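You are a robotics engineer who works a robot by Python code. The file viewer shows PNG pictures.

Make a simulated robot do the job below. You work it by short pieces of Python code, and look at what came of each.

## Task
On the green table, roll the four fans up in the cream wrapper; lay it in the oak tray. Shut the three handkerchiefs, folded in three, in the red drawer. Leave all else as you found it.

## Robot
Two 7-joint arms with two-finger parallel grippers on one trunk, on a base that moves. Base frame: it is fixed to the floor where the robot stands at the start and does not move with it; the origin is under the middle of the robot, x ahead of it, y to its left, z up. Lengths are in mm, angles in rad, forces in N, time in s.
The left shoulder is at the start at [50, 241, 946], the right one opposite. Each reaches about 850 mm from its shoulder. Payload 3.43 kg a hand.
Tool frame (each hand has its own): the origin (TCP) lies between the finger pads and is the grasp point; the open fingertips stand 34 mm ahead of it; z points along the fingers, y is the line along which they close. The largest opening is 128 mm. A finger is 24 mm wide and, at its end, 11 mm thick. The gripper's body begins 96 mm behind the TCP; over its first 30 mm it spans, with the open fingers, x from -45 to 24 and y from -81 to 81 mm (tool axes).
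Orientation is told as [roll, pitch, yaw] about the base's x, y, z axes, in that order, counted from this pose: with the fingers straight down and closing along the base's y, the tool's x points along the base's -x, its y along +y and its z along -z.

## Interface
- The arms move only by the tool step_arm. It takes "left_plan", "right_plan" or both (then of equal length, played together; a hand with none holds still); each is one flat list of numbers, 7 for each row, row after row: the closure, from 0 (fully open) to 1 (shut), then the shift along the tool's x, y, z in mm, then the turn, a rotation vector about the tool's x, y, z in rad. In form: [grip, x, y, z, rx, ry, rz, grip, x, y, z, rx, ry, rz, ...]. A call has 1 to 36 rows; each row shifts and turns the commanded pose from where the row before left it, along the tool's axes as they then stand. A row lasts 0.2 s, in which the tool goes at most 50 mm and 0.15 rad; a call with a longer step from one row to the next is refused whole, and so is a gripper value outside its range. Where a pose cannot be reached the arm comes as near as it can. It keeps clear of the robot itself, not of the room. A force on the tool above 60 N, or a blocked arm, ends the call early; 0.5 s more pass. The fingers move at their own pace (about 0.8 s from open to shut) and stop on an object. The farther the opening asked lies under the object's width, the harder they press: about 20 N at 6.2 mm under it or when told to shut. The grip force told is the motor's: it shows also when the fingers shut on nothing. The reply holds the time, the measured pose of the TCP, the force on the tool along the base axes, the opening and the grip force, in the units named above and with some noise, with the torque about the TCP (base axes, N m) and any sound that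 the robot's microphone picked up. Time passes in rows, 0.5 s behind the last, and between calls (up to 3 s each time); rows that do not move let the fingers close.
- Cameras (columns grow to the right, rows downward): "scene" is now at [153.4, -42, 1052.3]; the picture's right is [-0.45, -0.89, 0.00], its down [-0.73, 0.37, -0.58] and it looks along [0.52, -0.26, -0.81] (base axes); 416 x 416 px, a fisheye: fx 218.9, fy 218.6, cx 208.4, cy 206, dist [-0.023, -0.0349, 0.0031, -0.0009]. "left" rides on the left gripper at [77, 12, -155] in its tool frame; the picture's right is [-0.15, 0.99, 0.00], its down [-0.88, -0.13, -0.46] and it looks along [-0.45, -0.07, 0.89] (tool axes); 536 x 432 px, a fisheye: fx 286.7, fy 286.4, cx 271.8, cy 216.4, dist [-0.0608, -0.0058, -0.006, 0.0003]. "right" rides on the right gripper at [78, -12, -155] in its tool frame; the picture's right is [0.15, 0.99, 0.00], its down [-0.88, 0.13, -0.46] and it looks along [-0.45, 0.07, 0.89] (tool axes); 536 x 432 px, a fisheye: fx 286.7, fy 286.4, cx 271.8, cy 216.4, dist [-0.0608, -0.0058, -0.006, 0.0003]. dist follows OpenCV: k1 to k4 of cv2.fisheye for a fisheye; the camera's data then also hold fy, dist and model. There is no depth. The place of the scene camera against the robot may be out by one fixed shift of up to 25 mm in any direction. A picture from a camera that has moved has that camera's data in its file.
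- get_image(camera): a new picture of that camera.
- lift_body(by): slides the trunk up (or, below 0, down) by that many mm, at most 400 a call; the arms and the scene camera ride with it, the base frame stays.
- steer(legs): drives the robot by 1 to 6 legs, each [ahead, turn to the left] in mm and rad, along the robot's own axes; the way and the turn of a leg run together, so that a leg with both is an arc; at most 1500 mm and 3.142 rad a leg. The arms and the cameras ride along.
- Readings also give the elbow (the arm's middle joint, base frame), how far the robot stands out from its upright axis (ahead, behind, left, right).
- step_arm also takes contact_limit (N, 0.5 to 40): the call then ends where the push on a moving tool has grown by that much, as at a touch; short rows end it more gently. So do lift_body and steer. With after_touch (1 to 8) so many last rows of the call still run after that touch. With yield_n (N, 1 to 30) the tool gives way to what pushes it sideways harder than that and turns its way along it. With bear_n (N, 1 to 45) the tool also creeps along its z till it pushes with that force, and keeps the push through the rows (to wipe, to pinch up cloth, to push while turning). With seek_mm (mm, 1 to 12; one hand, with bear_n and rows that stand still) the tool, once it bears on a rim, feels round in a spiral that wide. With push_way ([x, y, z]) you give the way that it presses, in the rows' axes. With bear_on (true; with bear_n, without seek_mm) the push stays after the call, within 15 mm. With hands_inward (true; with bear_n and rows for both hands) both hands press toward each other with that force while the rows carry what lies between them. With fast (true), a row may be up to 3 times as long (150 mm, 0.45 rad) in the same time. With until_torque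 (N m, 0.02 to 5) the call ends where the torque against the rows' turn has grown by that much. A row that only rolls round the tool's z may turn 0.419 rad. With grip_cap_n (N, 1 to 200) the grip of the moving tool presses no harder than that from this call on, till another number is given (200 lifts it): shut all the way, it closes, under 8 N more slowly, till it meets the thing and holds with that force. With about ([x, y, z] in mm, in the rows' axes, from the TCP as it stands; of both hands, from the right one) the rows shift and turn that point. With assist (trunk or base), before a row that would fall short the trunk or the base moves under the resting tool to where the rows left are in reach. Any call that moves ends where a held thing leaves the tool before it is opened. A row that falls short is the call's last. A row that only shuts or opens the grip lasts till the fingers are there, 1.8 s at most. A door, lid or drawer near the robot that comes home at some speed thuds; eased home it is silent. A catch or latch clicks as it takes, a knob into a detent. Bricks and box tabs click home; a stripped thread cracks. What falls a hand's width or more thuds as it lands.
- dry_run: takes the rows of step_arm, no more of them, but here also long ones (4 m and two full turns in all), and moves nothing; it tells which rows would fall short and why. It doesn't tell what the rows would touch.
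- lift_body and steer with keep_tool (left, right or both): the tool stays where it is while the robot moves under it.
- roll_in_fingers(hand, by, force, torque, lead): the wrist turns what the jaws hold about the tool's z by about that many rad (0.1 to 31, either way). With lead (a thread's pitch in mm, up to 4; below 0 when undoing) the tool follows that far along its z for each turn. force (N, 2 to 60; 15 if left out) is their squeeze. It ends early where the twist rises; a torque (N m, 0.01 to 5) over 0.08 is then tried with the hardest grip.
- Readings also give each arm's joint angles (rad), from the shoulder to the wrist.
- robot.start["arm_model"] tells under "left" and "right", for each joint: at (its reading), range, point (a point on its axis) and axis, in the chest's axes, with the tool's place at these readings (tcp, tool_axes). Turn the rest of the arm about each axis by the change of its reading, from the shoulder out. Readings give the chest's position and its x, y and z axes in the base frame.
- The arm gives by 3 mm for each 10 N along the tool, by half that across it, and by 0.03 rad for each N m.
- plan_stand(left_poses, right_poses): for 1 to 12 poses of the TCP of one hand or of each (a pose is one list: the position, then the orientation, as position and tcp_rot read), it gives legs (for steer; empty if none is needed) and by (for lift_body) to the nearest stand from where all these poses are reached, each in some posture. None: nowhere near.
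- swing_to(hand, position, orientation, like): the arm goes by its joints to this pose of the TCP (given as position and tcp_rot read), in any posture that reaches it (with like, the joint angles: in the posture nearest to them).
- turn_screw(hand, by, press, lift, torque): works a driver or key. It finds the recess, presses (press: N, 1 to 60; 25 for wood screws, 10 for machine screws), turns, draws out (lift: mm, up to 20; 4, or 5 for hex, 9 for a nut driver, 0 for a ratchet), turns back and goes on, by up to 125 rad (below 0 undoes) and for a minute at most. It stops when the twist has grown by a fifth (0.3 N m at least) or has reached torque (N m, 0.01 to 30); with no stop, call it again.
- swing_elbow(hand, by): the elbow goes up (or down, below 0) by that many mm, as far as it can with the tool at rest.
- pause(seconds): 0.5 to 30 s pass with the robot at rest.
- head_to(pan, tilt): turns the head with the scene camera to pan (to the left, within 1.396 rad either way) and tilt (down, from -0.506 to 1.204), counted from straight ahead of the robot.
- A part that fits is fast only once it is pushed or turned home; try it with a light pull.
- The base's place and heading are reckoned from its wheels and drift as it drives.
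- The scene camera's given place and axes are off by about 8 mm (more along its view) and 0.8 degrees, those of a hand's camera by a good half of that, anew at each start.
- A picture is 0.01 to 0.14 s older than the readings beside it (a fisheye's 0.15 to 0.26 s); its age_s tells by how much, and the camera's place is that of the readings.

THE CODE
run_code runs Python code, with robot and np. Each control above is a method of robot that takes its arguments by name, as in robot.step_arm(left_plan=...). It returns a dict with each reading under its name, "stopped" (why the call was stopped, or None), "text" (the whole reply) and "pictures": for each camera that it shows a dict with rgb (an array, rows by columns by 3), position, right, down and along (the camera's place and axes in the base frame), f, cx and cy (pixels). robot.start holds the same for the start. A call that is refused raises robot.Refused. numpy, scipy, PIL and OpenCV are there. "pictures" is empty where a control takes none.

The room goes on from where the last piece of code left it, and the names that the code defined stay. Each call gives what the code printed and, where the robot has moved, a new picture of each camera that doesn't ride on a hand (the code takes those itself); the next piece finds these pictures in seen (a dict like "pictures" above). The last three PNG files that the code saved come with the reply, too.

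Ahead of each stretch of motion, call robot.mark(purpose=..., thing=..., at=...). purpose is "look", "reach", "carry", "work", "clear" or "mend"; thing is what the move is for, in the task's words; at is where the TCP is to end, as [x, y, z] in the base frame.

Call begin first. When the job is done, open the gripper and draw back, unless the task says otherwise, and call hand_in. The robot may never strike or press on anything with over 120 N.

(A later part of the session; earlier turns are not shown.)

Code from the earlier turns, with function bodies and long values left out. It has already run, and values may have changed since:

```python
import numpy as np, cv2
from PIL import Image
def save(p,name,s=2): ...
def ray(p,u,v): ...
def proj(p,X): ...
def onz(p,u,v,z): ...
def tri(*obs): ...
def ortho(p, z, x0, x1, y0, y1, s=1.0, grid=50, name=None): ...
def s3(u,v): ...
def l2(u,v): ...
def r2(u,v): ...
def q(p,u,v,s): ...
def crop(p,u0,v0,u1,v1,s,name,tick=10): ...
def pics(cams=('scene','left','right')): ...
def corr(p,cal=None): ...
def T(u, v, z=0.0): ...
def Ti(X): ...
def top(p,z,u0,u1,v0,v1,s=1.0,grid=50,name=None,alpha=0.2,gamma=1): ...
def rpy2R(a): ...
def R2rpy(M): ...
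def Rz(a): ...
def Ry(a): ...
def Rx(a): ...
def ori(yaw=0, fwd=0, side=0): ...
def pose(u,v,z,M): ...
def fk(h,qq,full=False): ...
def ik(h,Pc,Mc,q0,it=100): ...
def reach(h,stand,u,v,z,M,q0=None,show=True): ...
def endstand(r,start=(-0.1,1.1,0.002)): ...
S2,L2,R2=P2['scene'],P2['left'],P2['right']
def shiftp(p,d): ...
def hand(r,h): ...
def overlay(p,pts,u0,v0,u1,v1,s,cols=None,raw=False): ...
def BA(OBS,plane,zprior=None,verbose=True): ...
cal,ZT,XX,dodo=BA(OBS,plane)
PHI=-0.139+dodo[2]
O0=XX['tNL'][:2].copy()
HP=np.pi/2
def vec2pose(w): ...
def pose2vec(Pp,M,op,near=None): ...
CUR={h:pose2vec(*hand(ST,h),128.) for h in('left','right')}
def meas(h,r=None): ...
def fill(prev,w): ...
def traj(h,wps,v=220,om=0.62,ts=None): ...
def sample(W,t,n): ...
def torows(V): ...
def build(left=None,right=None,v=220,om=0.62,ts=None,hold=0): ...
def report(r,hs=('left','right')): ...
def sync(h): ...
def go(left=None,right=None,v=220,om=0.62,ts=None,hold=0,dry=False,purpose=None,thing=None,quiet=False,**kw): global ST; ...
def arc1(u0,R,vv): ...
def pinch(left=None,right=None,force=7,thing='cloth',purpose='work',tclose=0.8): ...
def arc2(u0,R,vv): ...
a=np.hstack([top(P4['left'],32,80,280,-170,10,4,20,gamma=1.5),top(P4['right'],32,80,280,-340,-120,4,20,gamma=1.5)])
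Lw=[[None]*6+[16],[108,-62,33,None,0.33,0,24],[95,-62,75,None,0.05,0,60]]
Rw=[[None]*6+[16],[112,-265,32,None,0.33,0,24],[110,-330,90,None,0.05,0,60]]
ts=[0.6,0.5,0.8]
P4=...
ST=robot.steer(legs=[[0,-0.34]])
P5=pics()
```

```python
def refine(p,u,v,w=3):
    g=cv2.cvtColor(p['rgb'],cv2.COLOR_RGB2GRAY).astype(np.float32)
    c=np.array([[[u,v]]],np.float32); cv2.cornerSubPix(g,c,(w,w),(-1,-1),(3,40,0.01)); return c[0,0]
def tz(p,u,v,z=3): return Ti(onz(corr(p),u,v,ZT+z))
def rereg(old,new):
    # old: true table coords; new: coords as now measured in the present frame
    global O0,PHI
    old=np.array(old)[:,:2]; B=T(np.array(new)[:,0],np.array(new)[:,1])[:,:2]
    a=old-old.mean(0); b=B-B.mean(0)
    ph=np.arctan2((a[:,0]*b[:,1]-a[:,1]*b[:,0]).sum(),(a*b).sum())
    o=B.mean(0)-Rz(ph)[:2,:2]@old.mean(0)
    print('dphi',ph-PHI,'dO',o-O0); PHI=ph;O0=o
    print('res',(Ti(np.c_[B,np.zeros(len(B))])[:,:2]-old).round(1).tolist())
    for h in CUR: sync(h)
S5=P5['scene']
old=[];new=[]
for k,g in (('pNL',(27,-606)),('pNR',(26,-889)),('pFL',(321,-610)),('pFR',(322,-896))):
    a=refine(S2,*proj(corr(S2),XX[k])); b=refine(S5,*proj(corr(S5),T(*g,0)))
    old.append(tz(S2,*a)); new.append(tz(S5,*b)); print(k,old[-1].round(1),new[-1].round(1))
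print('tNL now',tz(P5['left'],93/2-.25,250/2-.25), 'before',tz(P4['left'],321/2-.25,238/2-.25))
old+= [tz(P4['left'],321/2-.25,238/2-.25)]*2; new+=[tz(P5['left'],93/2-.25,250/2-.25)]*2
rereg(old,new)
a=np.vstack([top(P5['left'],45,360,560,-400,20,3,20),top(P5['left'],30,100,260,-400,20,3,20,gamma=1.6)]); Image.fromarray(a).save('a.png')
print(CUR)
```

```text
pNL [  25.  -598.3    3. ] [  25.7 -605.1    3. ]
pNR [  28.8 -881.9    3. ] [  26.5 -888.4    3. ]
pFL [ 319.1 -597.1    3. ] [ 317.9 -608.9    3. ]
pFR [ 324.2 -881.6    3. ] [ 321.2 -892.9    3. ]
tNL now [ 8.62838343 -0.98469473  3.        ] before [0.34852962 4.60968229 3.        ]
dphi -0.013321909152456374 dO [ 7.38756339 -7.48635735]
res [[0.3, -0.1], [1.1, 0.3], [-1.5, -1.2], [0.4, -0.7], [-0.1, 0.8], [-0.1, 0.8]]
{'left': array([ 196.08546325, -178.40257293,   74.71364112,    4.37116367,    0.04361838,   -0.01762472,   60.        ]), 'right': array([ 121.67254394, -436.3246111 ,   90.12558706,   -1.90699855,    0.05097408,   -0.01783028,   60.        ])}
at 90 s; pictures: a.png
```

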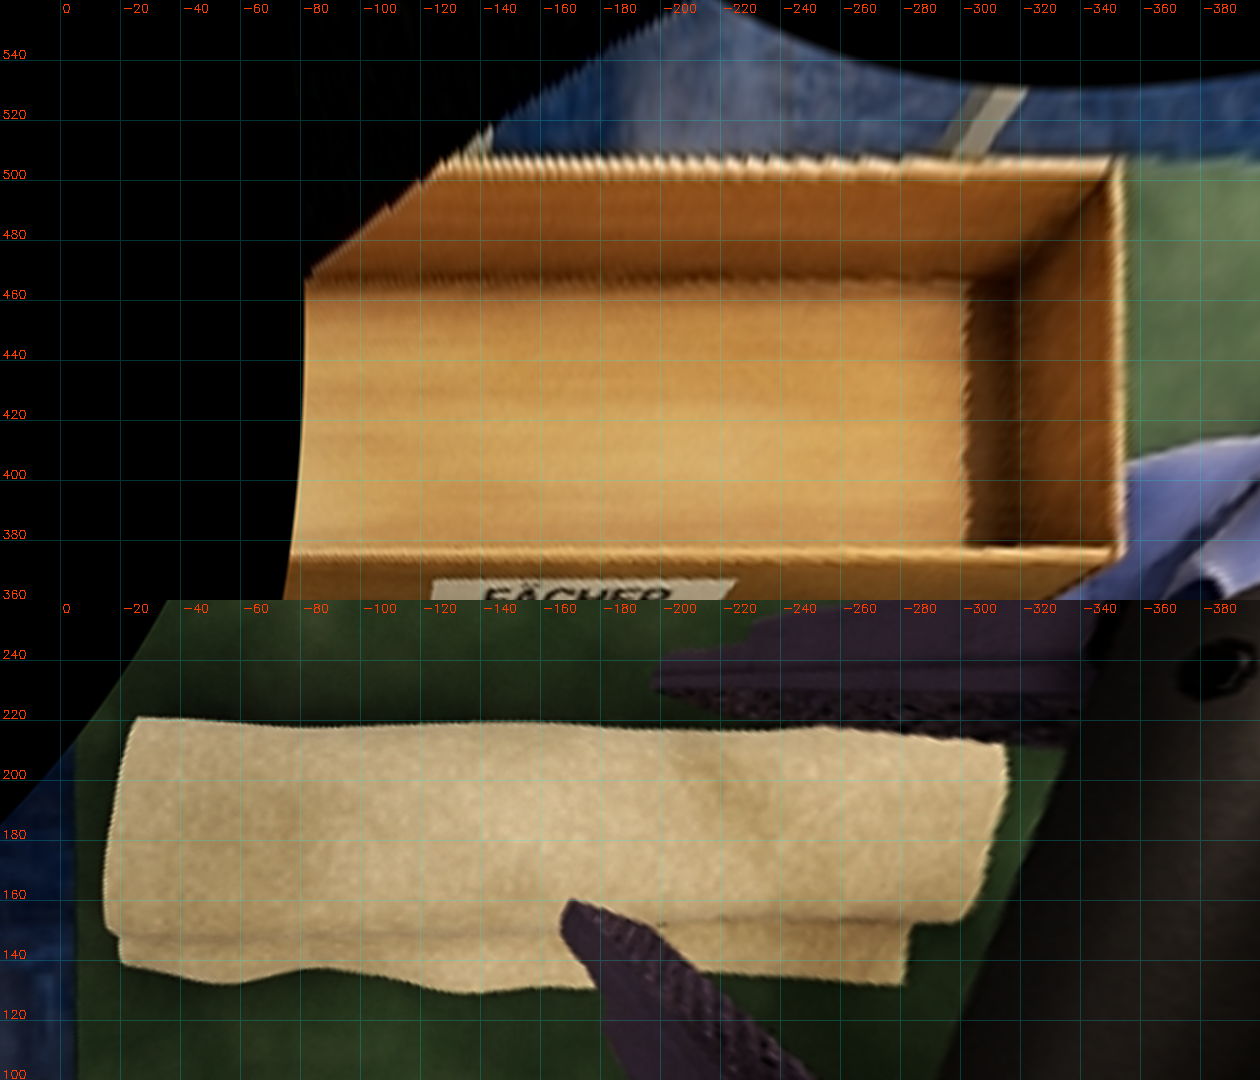

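```python
Lw=[[184,-163,55,3*HP,0,0,94],[183,-161,8.5,3*HP,0,0,94]]
Rw=[[200,-520,125,-HP,0,0,50],[250,-590,140,-HP,0,0,45]]
go(right=Rw,left=Lw,ts=[0.9,0.7],purpose='reach',thing='rolled wrapper')
r=go(left=[[None]*6+[30]],ts=[1.2],hold=2,purpose='reach',thing='rolled wrapper')
P5=pics(); save(P5['left'],'left.png'); save(P5['right'],'right.png'); crop(P5['scene'],10,200,190,380,5,'a.png')
```

```text
t 92.2 stopped: None
  left tip [ 182.6 -161.2    8.4] ang [ 4.711 -0.     0.   ] w 93.2 gf 0.1 F [-0.2, 0.3, 1.8] q [ 1.6   1.02 -1.92  2.03 -1.7   1.27  2.59] err [-0.4 -0.2 -0.1]
  right tip [ 249.7 -590.5  139.5] ang [-1.573 -0.003  0.   ] w 45.6 gf 0.1 F [-0.4, 2.1, 0.2] q [ 1.68  0.69 -1.58  1.77 -1.48  1.61 -0.48] err [-0.3 -0.5 -0.5]
t 95.4 stopped: None
  left tip [ 182.4 -161.2    8.3] ang [ 4.711 -0.     0.   ] w 46.9 gf 18.1 F [-1.2, 0.4, 3.1] q [ 1.6   1.02 -1.92  2.03 -1.7   1.27  2.59] err [-0.6 -0.2 -0.2]
at 95 s; pictures: scene, left.png, right.png, a.png
```

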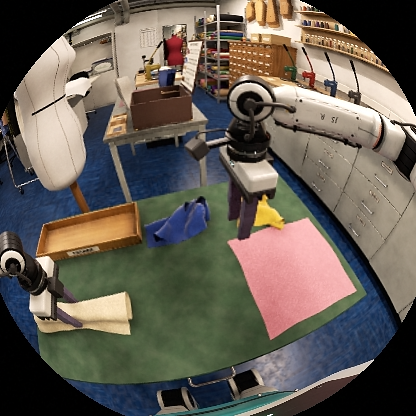

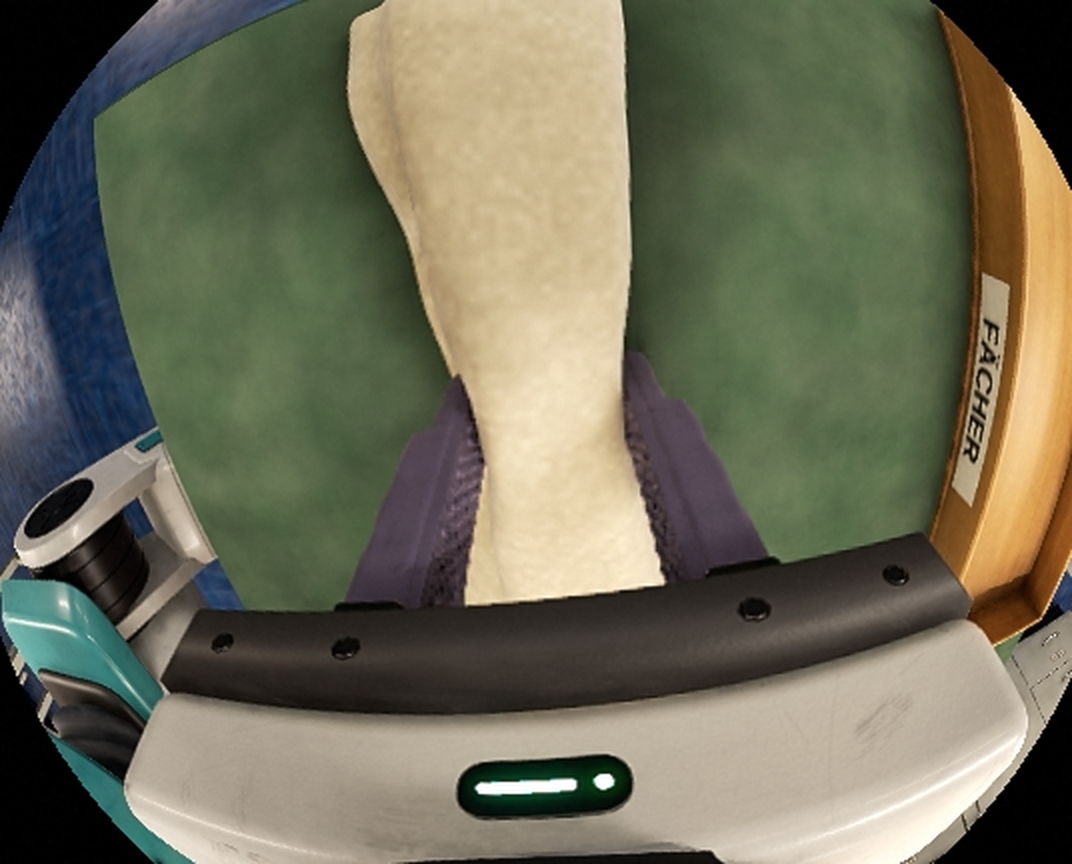

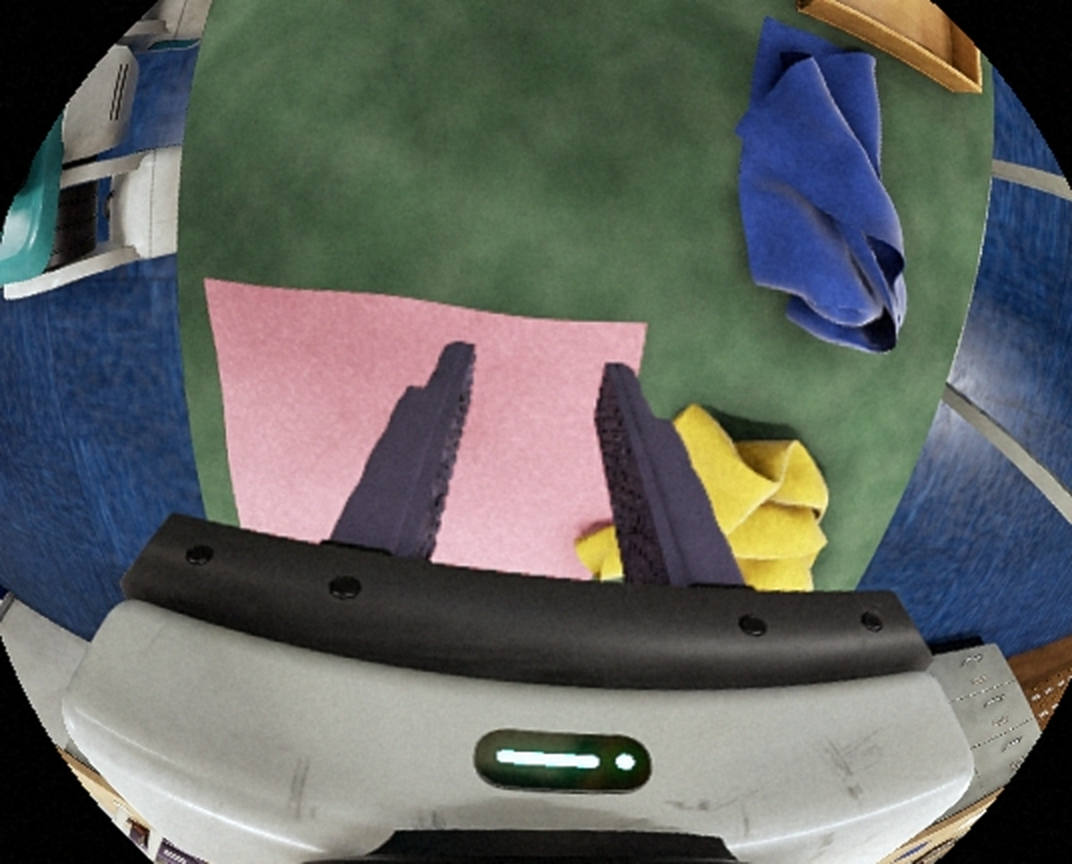

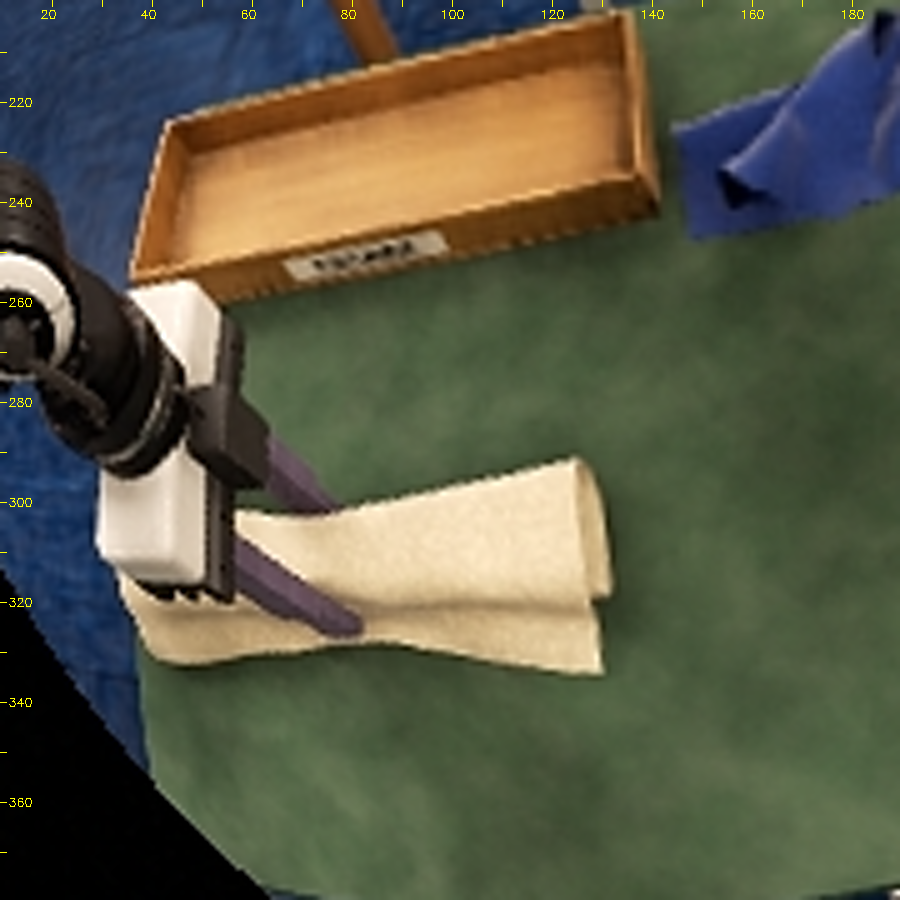

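```python
Lw=[[190,-162,50],[260,-167,92,None,0.03],[420,-174,92,None,0.12],[458,-175,72,None,0.14]]
if go(left=Lw,ts=[0.6,0.7,1.0,0.6],dry=True):
    go(left=Lw,ts=[0.6,0.7,1.0,0.6],purpose='carry',thing='rolled wrapper')
    P5=pics(); save(P5['left'],'left.png'); crop(P5['right'],300,0,536,160,5,'b.png'); crop(P5['scene'],10,150,190,290,6,'a.png')
```

```text
15 rows; every row is in reach
t 98.8 stopped: None
  left tip [ 458.1 -175.5   72.1] ang [ 4.708  0.138 -0.004] w 46.6 gf 17.7 F [-2.2, 0.5, 1.1] q [ 1.59  0.36 -1.76  0.73 -1.47  1.33  1.93] err [ 0.1 -0.5  0.1]
at 99 s; pictures: scene, left.png, b.png, a.png
```

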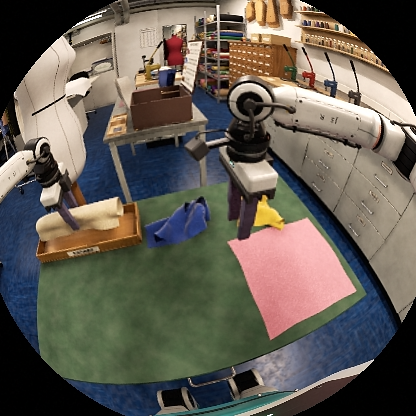

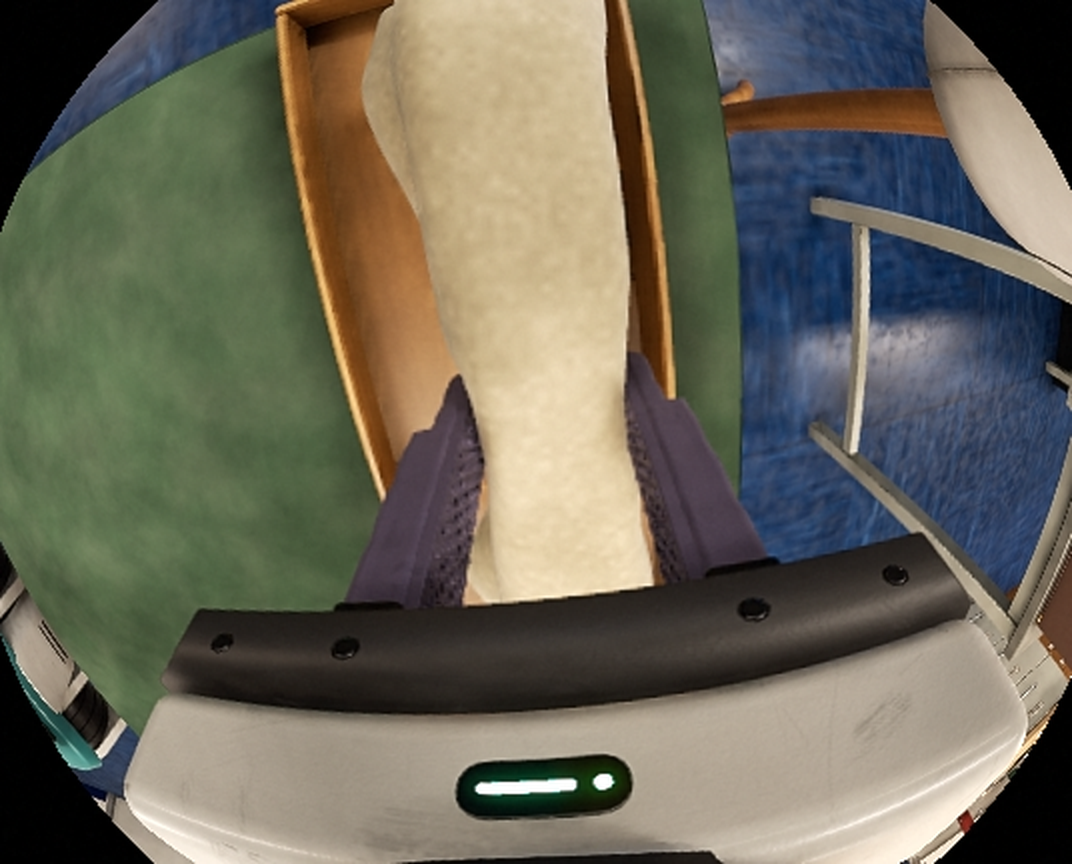

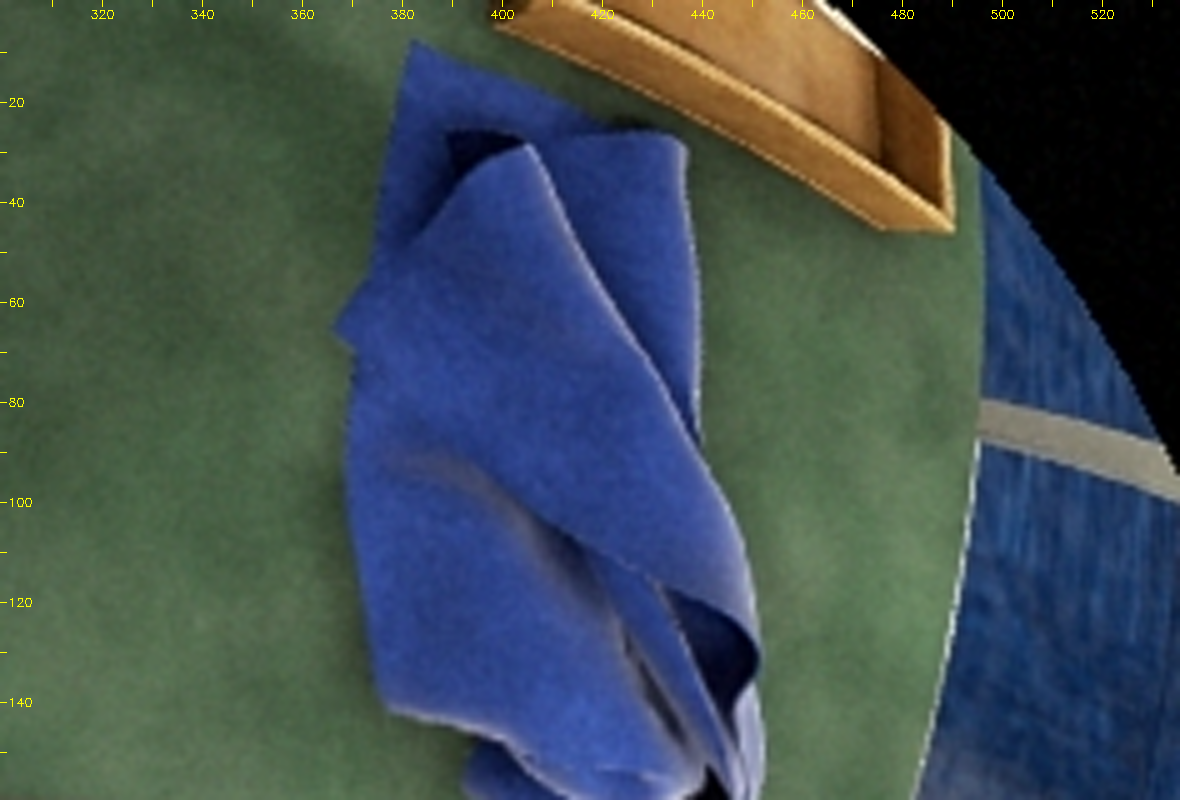

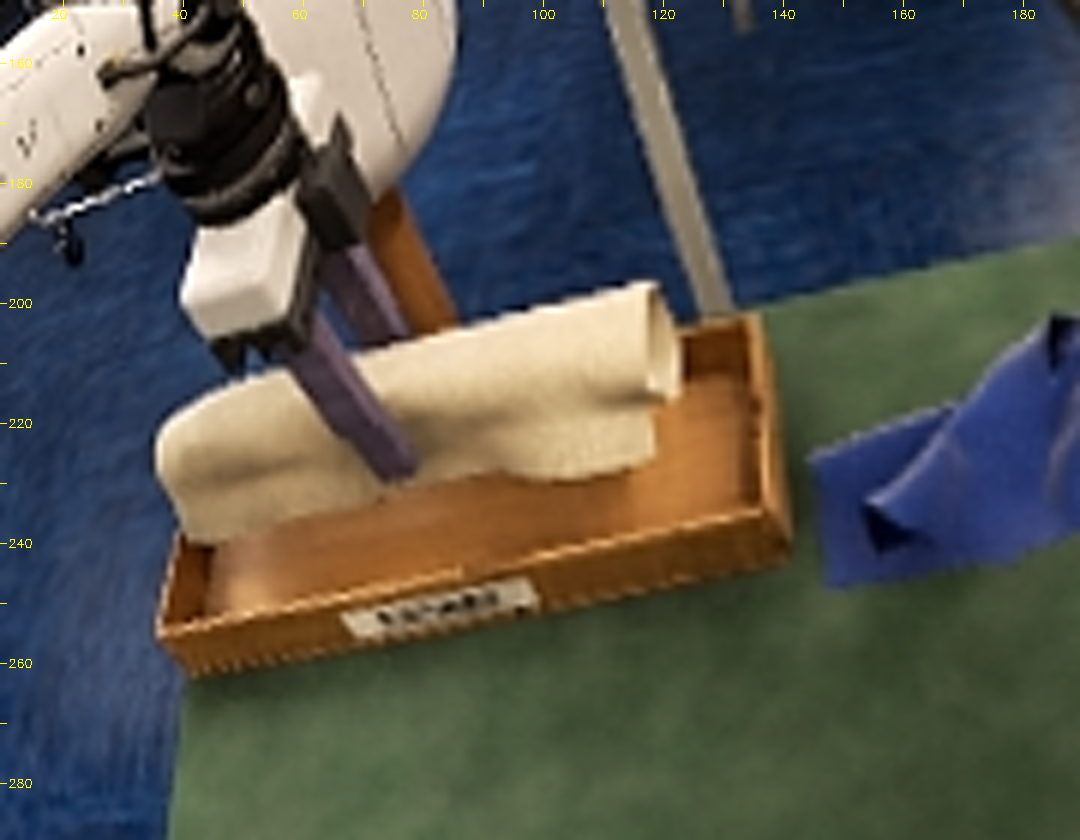

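```python
r=go(left=[[460,-175,36,None,0.13],[447,-175,23,None,0.1],[440,-175,15,None,0.08]],ts=[0.6,0.5,0.5],purpose='carry',thing='rolled wrapper')
P5=pics(); save(P5['left'],'left.png'); crop(P5['scene'],10,150,190,290,6,'a.png')
```

```text
t 101.5 stopped: None
  left tip [ 444.3 -176.    23.3] ang [ 4.711  0.103 -0.   ] w 46.9 gf 18.6 F [3.2, 0.1, 13.8] q [ 1.5   0.36 -1.78  0.72 -1.48  1.28  1.93] err [ 4.3 -1.   8.3]
at 102 s; pictures: scene, left.png, a.png
```

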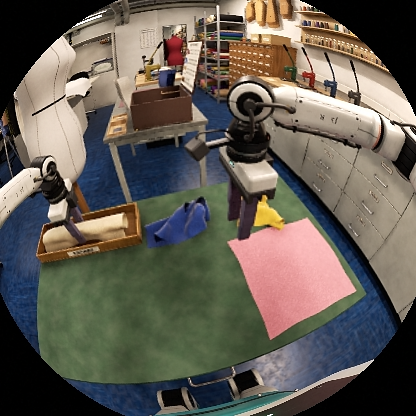

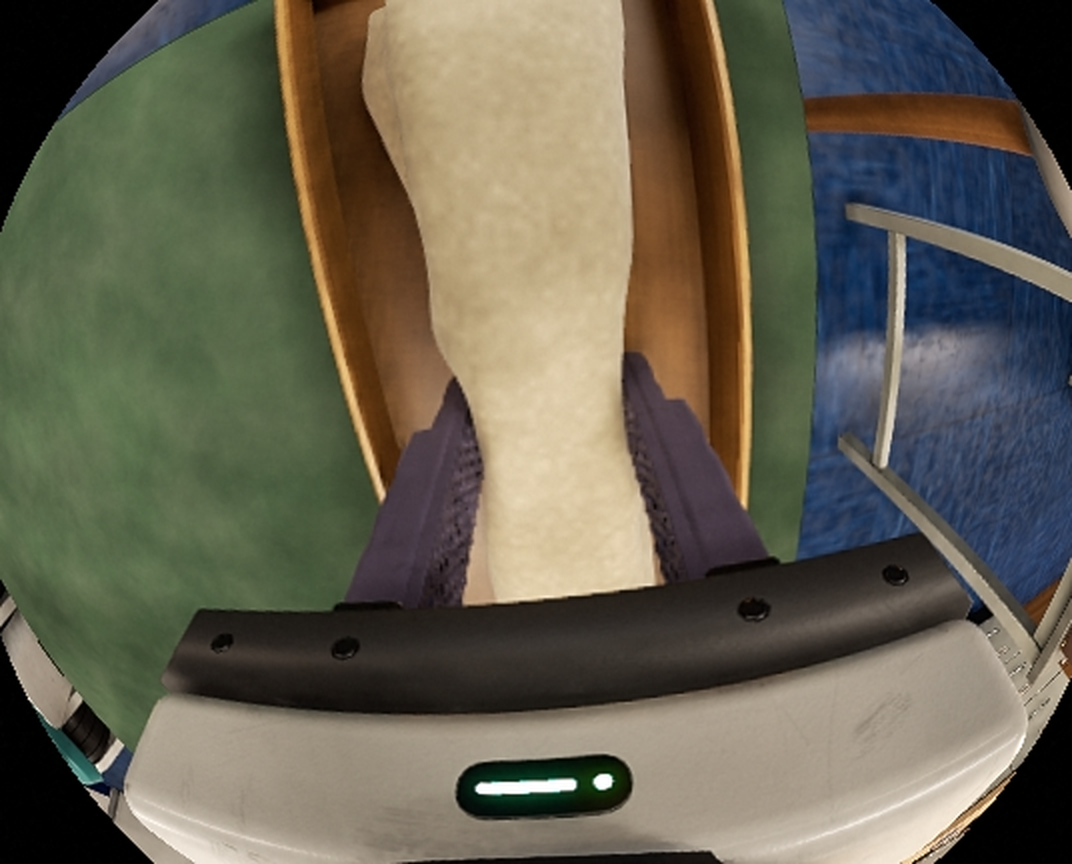

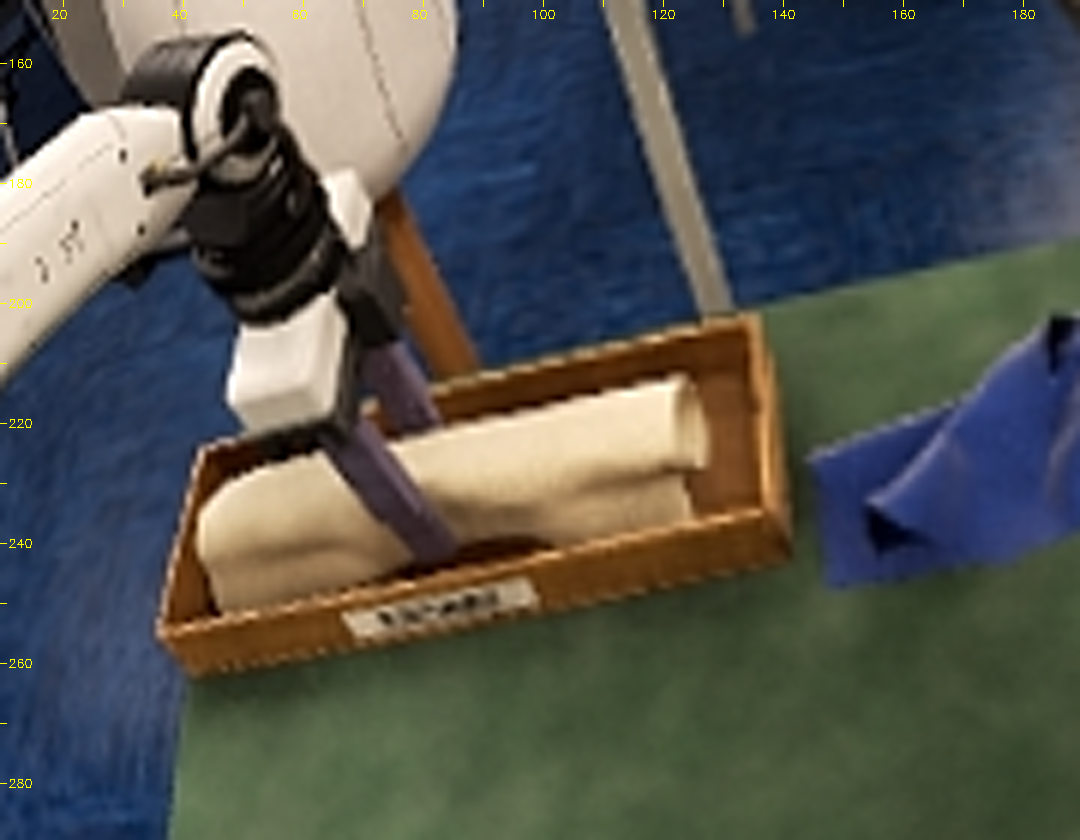

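```python
CUR['left'][:6]=[440,-175,15,3*HP,0.08,0]
go(left=[[443,-176,22,None,0.09,0,58],[444,-176,26,None,0.09,0,66],[438,-180,85,None,0.1,0,66],[330,-250,130,3*HP-0.6,0.0,0,45]],ts=[0.4,0.4,0.6,1.1],purpose='clear',thing='rolled wrapper')
P6=pics(); save(P6['left'],'left.png'); crop(P6['scene'],10,150,230,290,6,'a.png')
top(P6['right'],5,320,540,-640,-340,4,20,'b.png',gamma=.75);
```

```text
t 105.2 stopped: None
  left tip [ 330.  -250.6  130.3] ang [ 4.109 -0.002  0.004] w 44.2 gf 0.0 F [-1.8, 1.3, 0.5] q [ 1.74  0.52 -1.75  1.37 -1.4   1.52  1.79] err [-0.  -0.6  0.3]
at 105 s; pictures: scene, left.png, a.png, b.png
```

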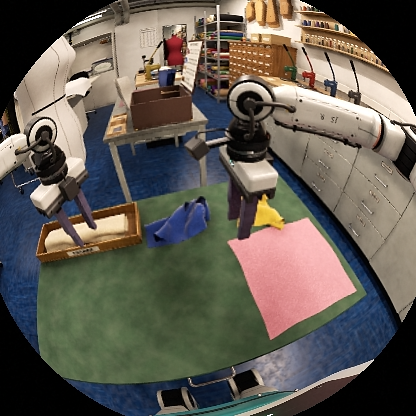

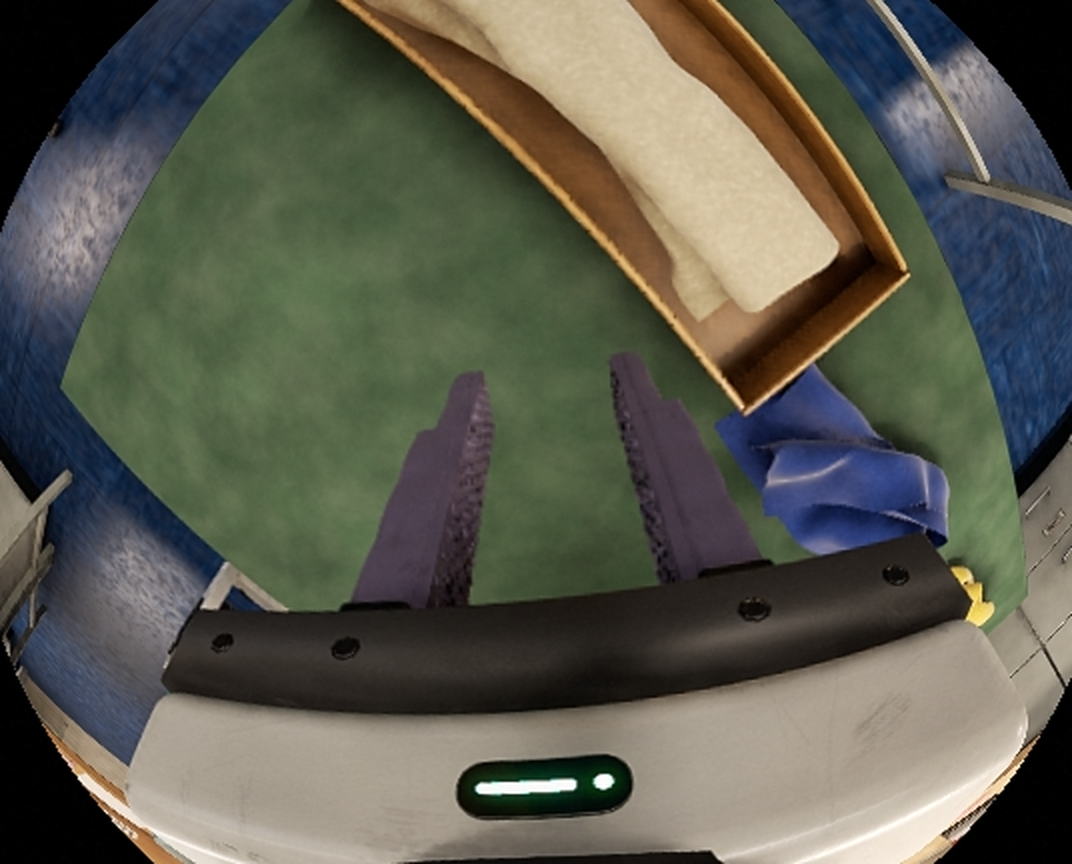

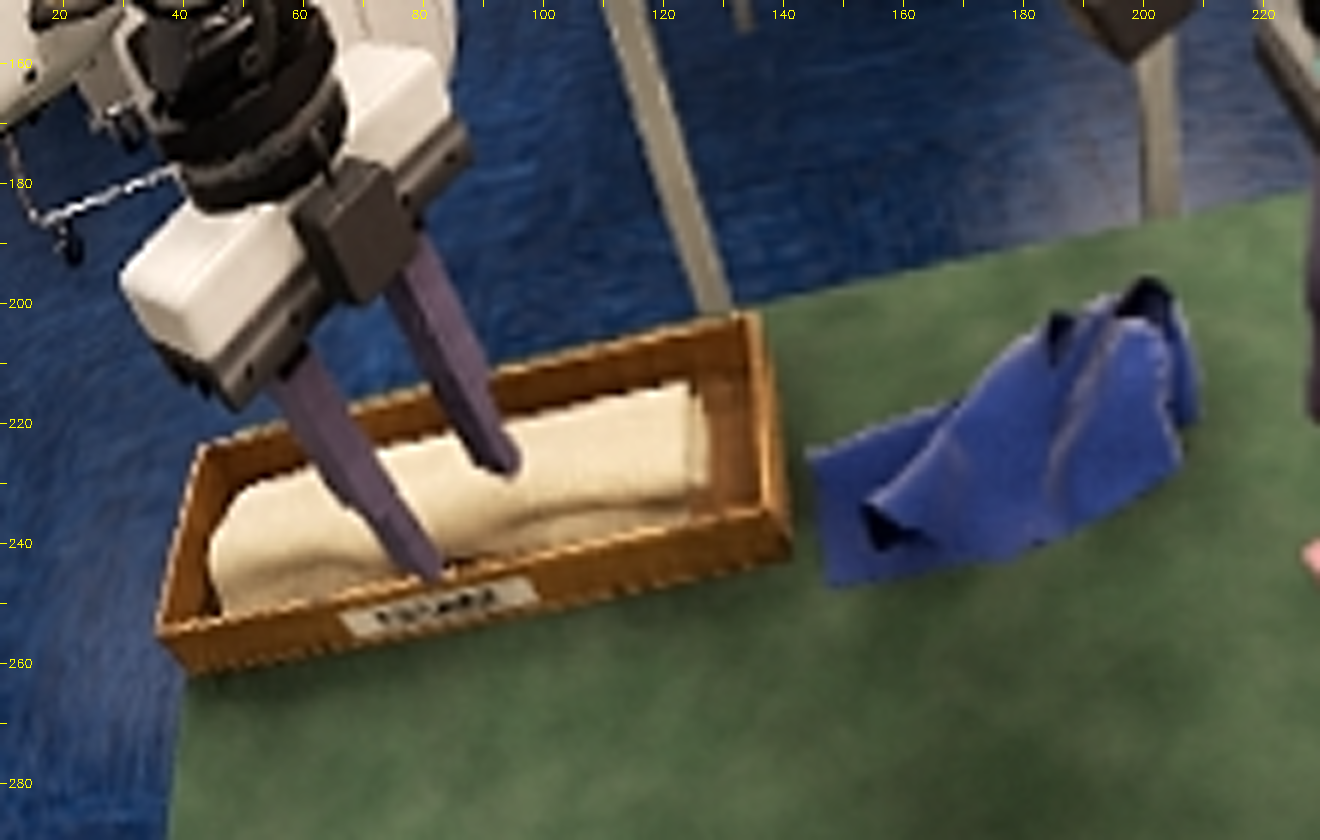

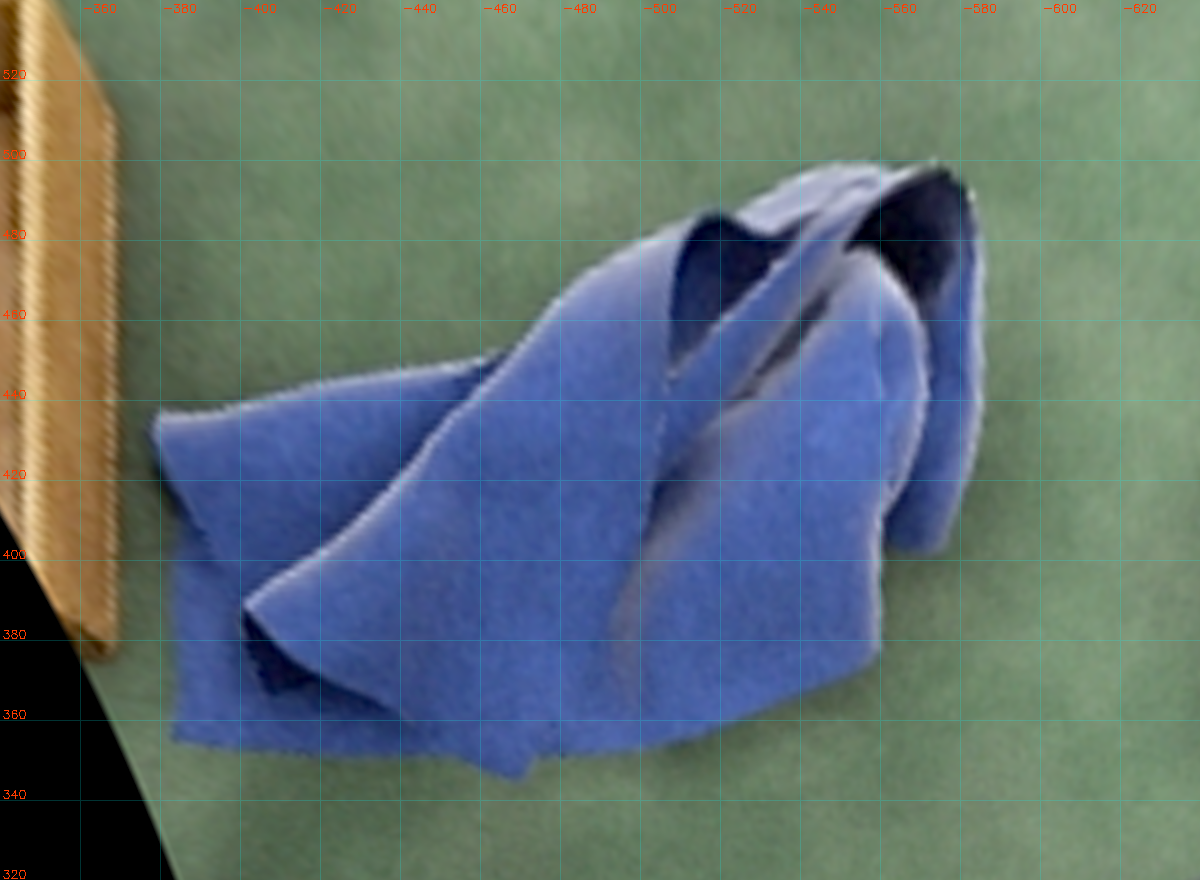

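```python
def tri2(*obs):
    X,e=tri(*[(corr(p),u,v) for p,u,v in obs]); return Ti(X).round(1),e
print('peak',tri2((P6['scene'],153.5,233.5),(P6['right'],404.5,28.5)))
print('C1',tri2((P6['scene'],147.3,247.2),(P6['right'],381.5,7.5),(P6['left'],357.5,212.5)))
print('C2',tri2((P6['right'],365.8,65),(P6['left'],381.5,257)))
Rw=[[340,-490,100,-1.9,0,0,36],[378,-455,48,-2.06,0,0,34]]
if go(right=Rw,ts=[0.9,0.7],dry=True):
    go(right=Rw,ts=[0.9,0.7],purpose='reach',thing='blue handkerchief')
    P6=pics(); crop(P6['right'],130,20,450,280,4,'a.png'); top(P6['right'],6,320,500,-580,-350,5,20,'b.png',gamma=.7)
```

```text
peak (array([ 376.1, -409.7,   33.1]), [1.8, 1.8])
C1 (array([ 357.8, -381. ,    1.1]), [2.4, 2.2, 1.1])
C2 (array([ 345.8, -468.3,   -2.1]), [0.5, 0.5])
8 rows; every row is in reach
t 107.6 stopped: None
  right tip [ 377.9 -455.4   47.8] ang [-2.06 -0.    0.  ] w 33.3 gf 0.1 F [-0.3, 1.1, 0.3] q [ 1.51  0.02 -1.66  0.79 -1.55  1.46 -0.3 ] err [-0.1 -0.4 -0.2]
at 108 s; pictures: scene, a.png, b.png
```

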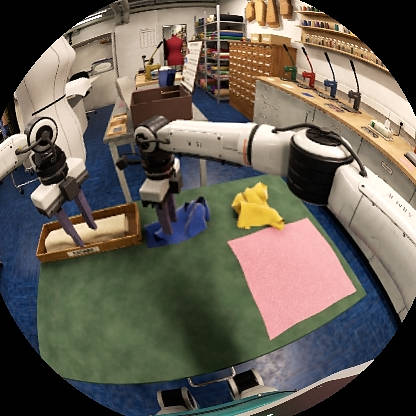

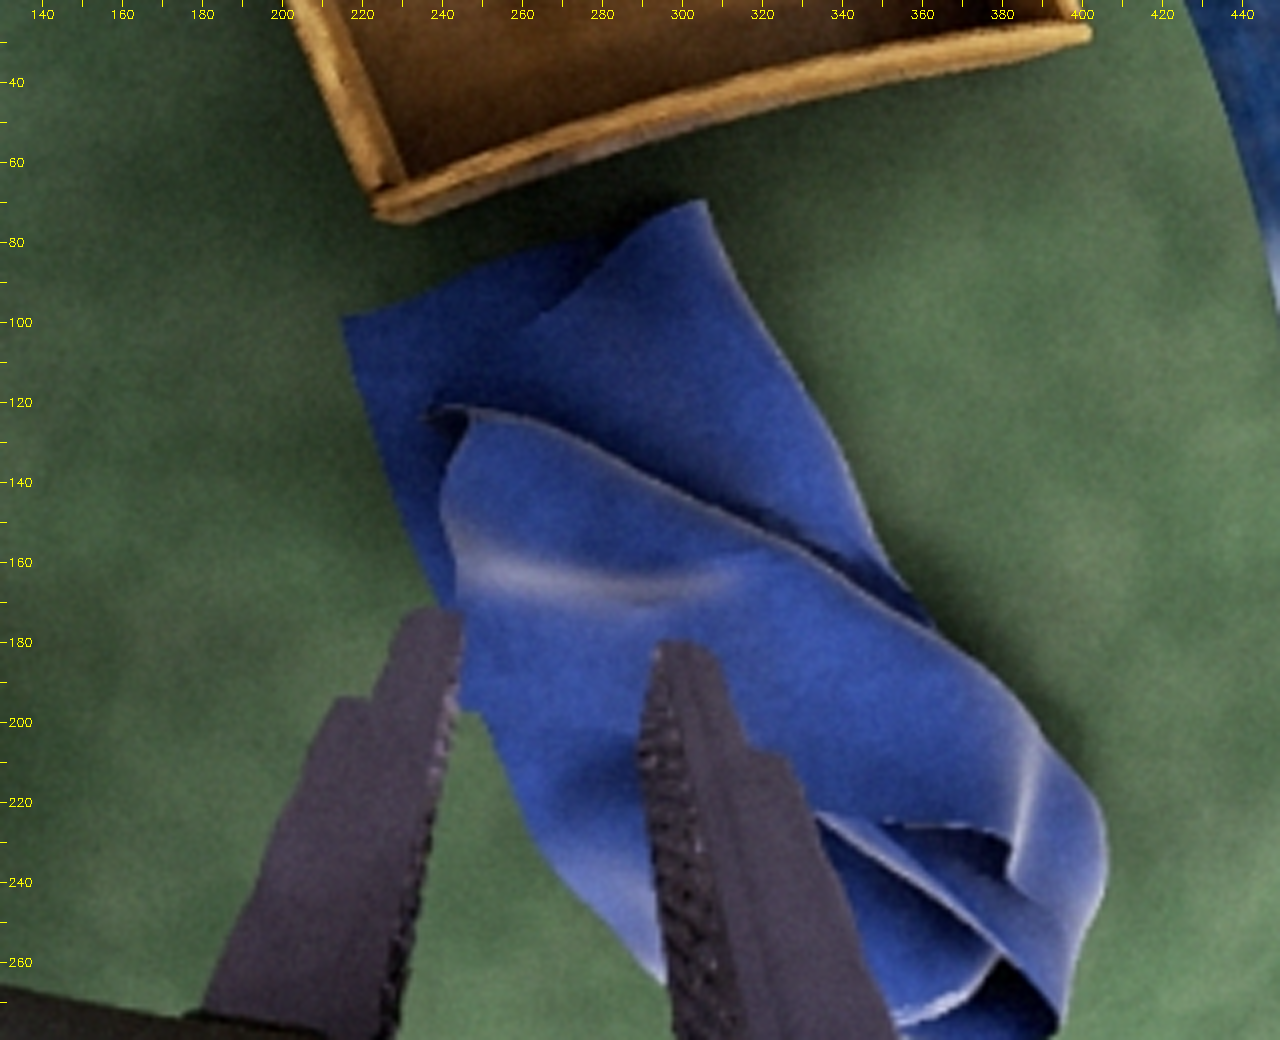

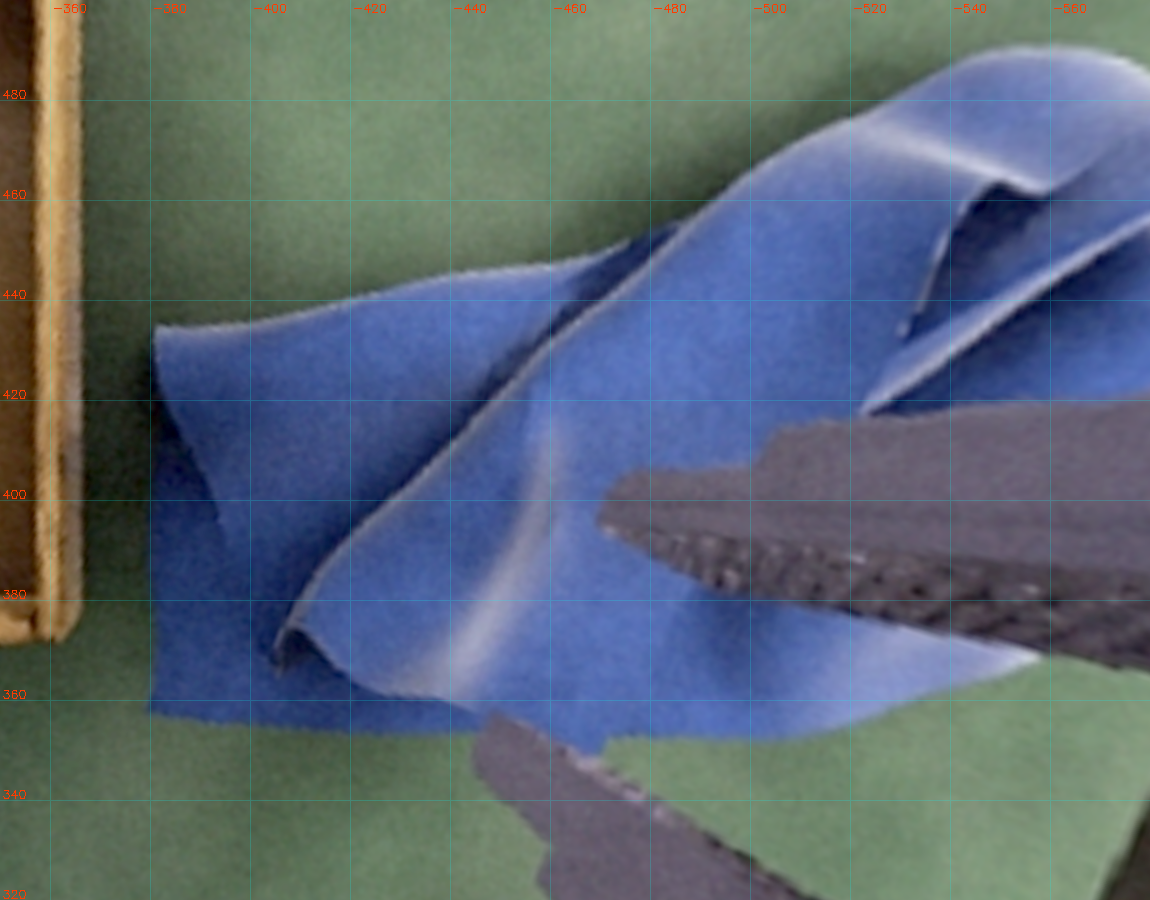

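```python
go(right=[[378,-455,6,-1.98,0,0,33]],ts=[0.7],purpose='reach',thing='blue handkerchief')
pinch(right=1,force=5,thing='blue handkerchief')
P6=pics(); crop(P6['right'],130,20,450,280,4,'a.png')
```

```text
t 108.8 stopped: None
  right tip [ 377.4 -455.2    5.9] ang [-1.978 -0.004 -0.   ] w 33.3 gf 0.0 F [0.4, -0.6, -0.4] q [ 1.44 -0.   -1.68  0.73 -1.58  1.4  -0.42] err [-0.6 -0.2 -0.1]
t 116.8 stopped: None
  right tip [ 378.4 -455.     4.9] ang [-1.984  0.005  0.001] w 2.4 gf 3.1 F [-0.3, 0.0, 4.3] q [ 1.44 -0.   -1.68  0.74 -1.58  1.39 -0.4 ] err [ 0.4  0.  -1.1]
at 117 s; pictures: scene, a.png
```

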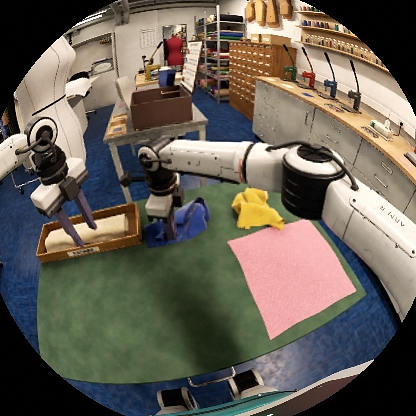

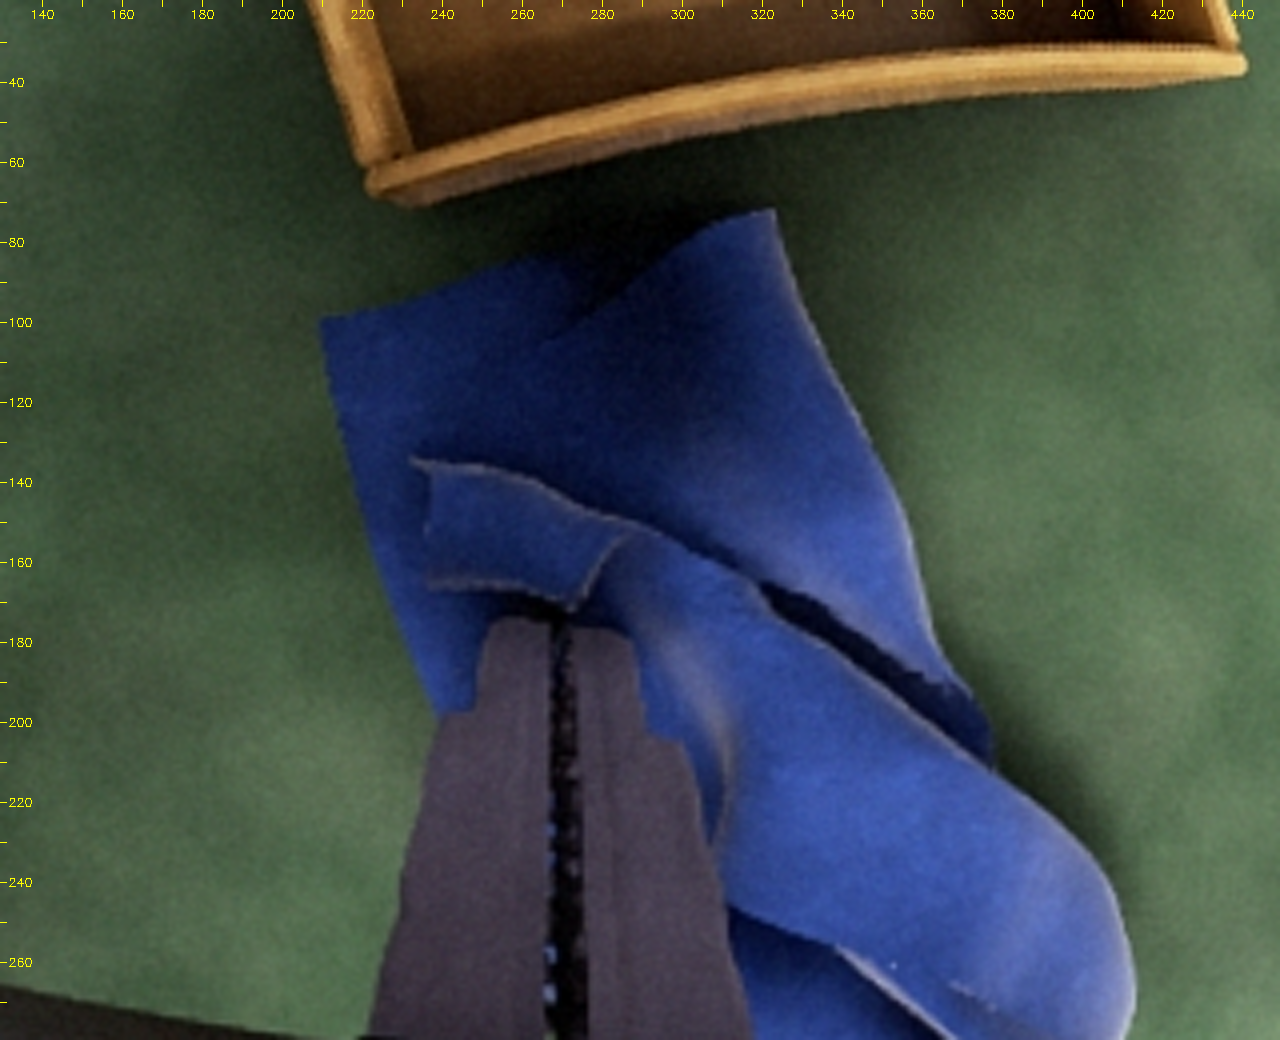

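```python
print(CUR)
Rw=[[385,-458,50,-1.98,0,0,0],[400,-480,140,-1.85,0.03,0],[365,-560,160,-HP,0.03,0]]
if go(right=Rw,ts=[0.6,0.7,0.9],dry=True):
    go(right=Rw,ts=[0.6,0.7,0.9],purpose='work',thing='blue handkerchief')
    P6=pics(); save(P6['left'],'left.png'); save(P6['right'],'right.png'); crop(P6['scene'],110,130,290,290,6,'a.png')
```

```text
{'left': array([ 330.        , -250.        ,  130.        ,    4.11238898,    0.        ,    0.        ,   45.        ]), 'right': array([ 378.41878191, -454.95625603,    4.87645211,   -1.98446187,    0.00486851,    0.00113911,   -0.        ])}
11 rows; every row is in reach
t 119.5 stopped: None
  right tip [ 365.5 -559.5  158.2] ang [-1.567  0.024  0.004] w 2.0 gf 1.5 F [0.6, 0.6, 0.1] q [ 1.69  0.38 -1.58  1.17 -1.5   1.62 -0.78] err [ 0.5  0.5 -1.8]
at 120 s; pictures: scene, left.png, right.png, a.png
```

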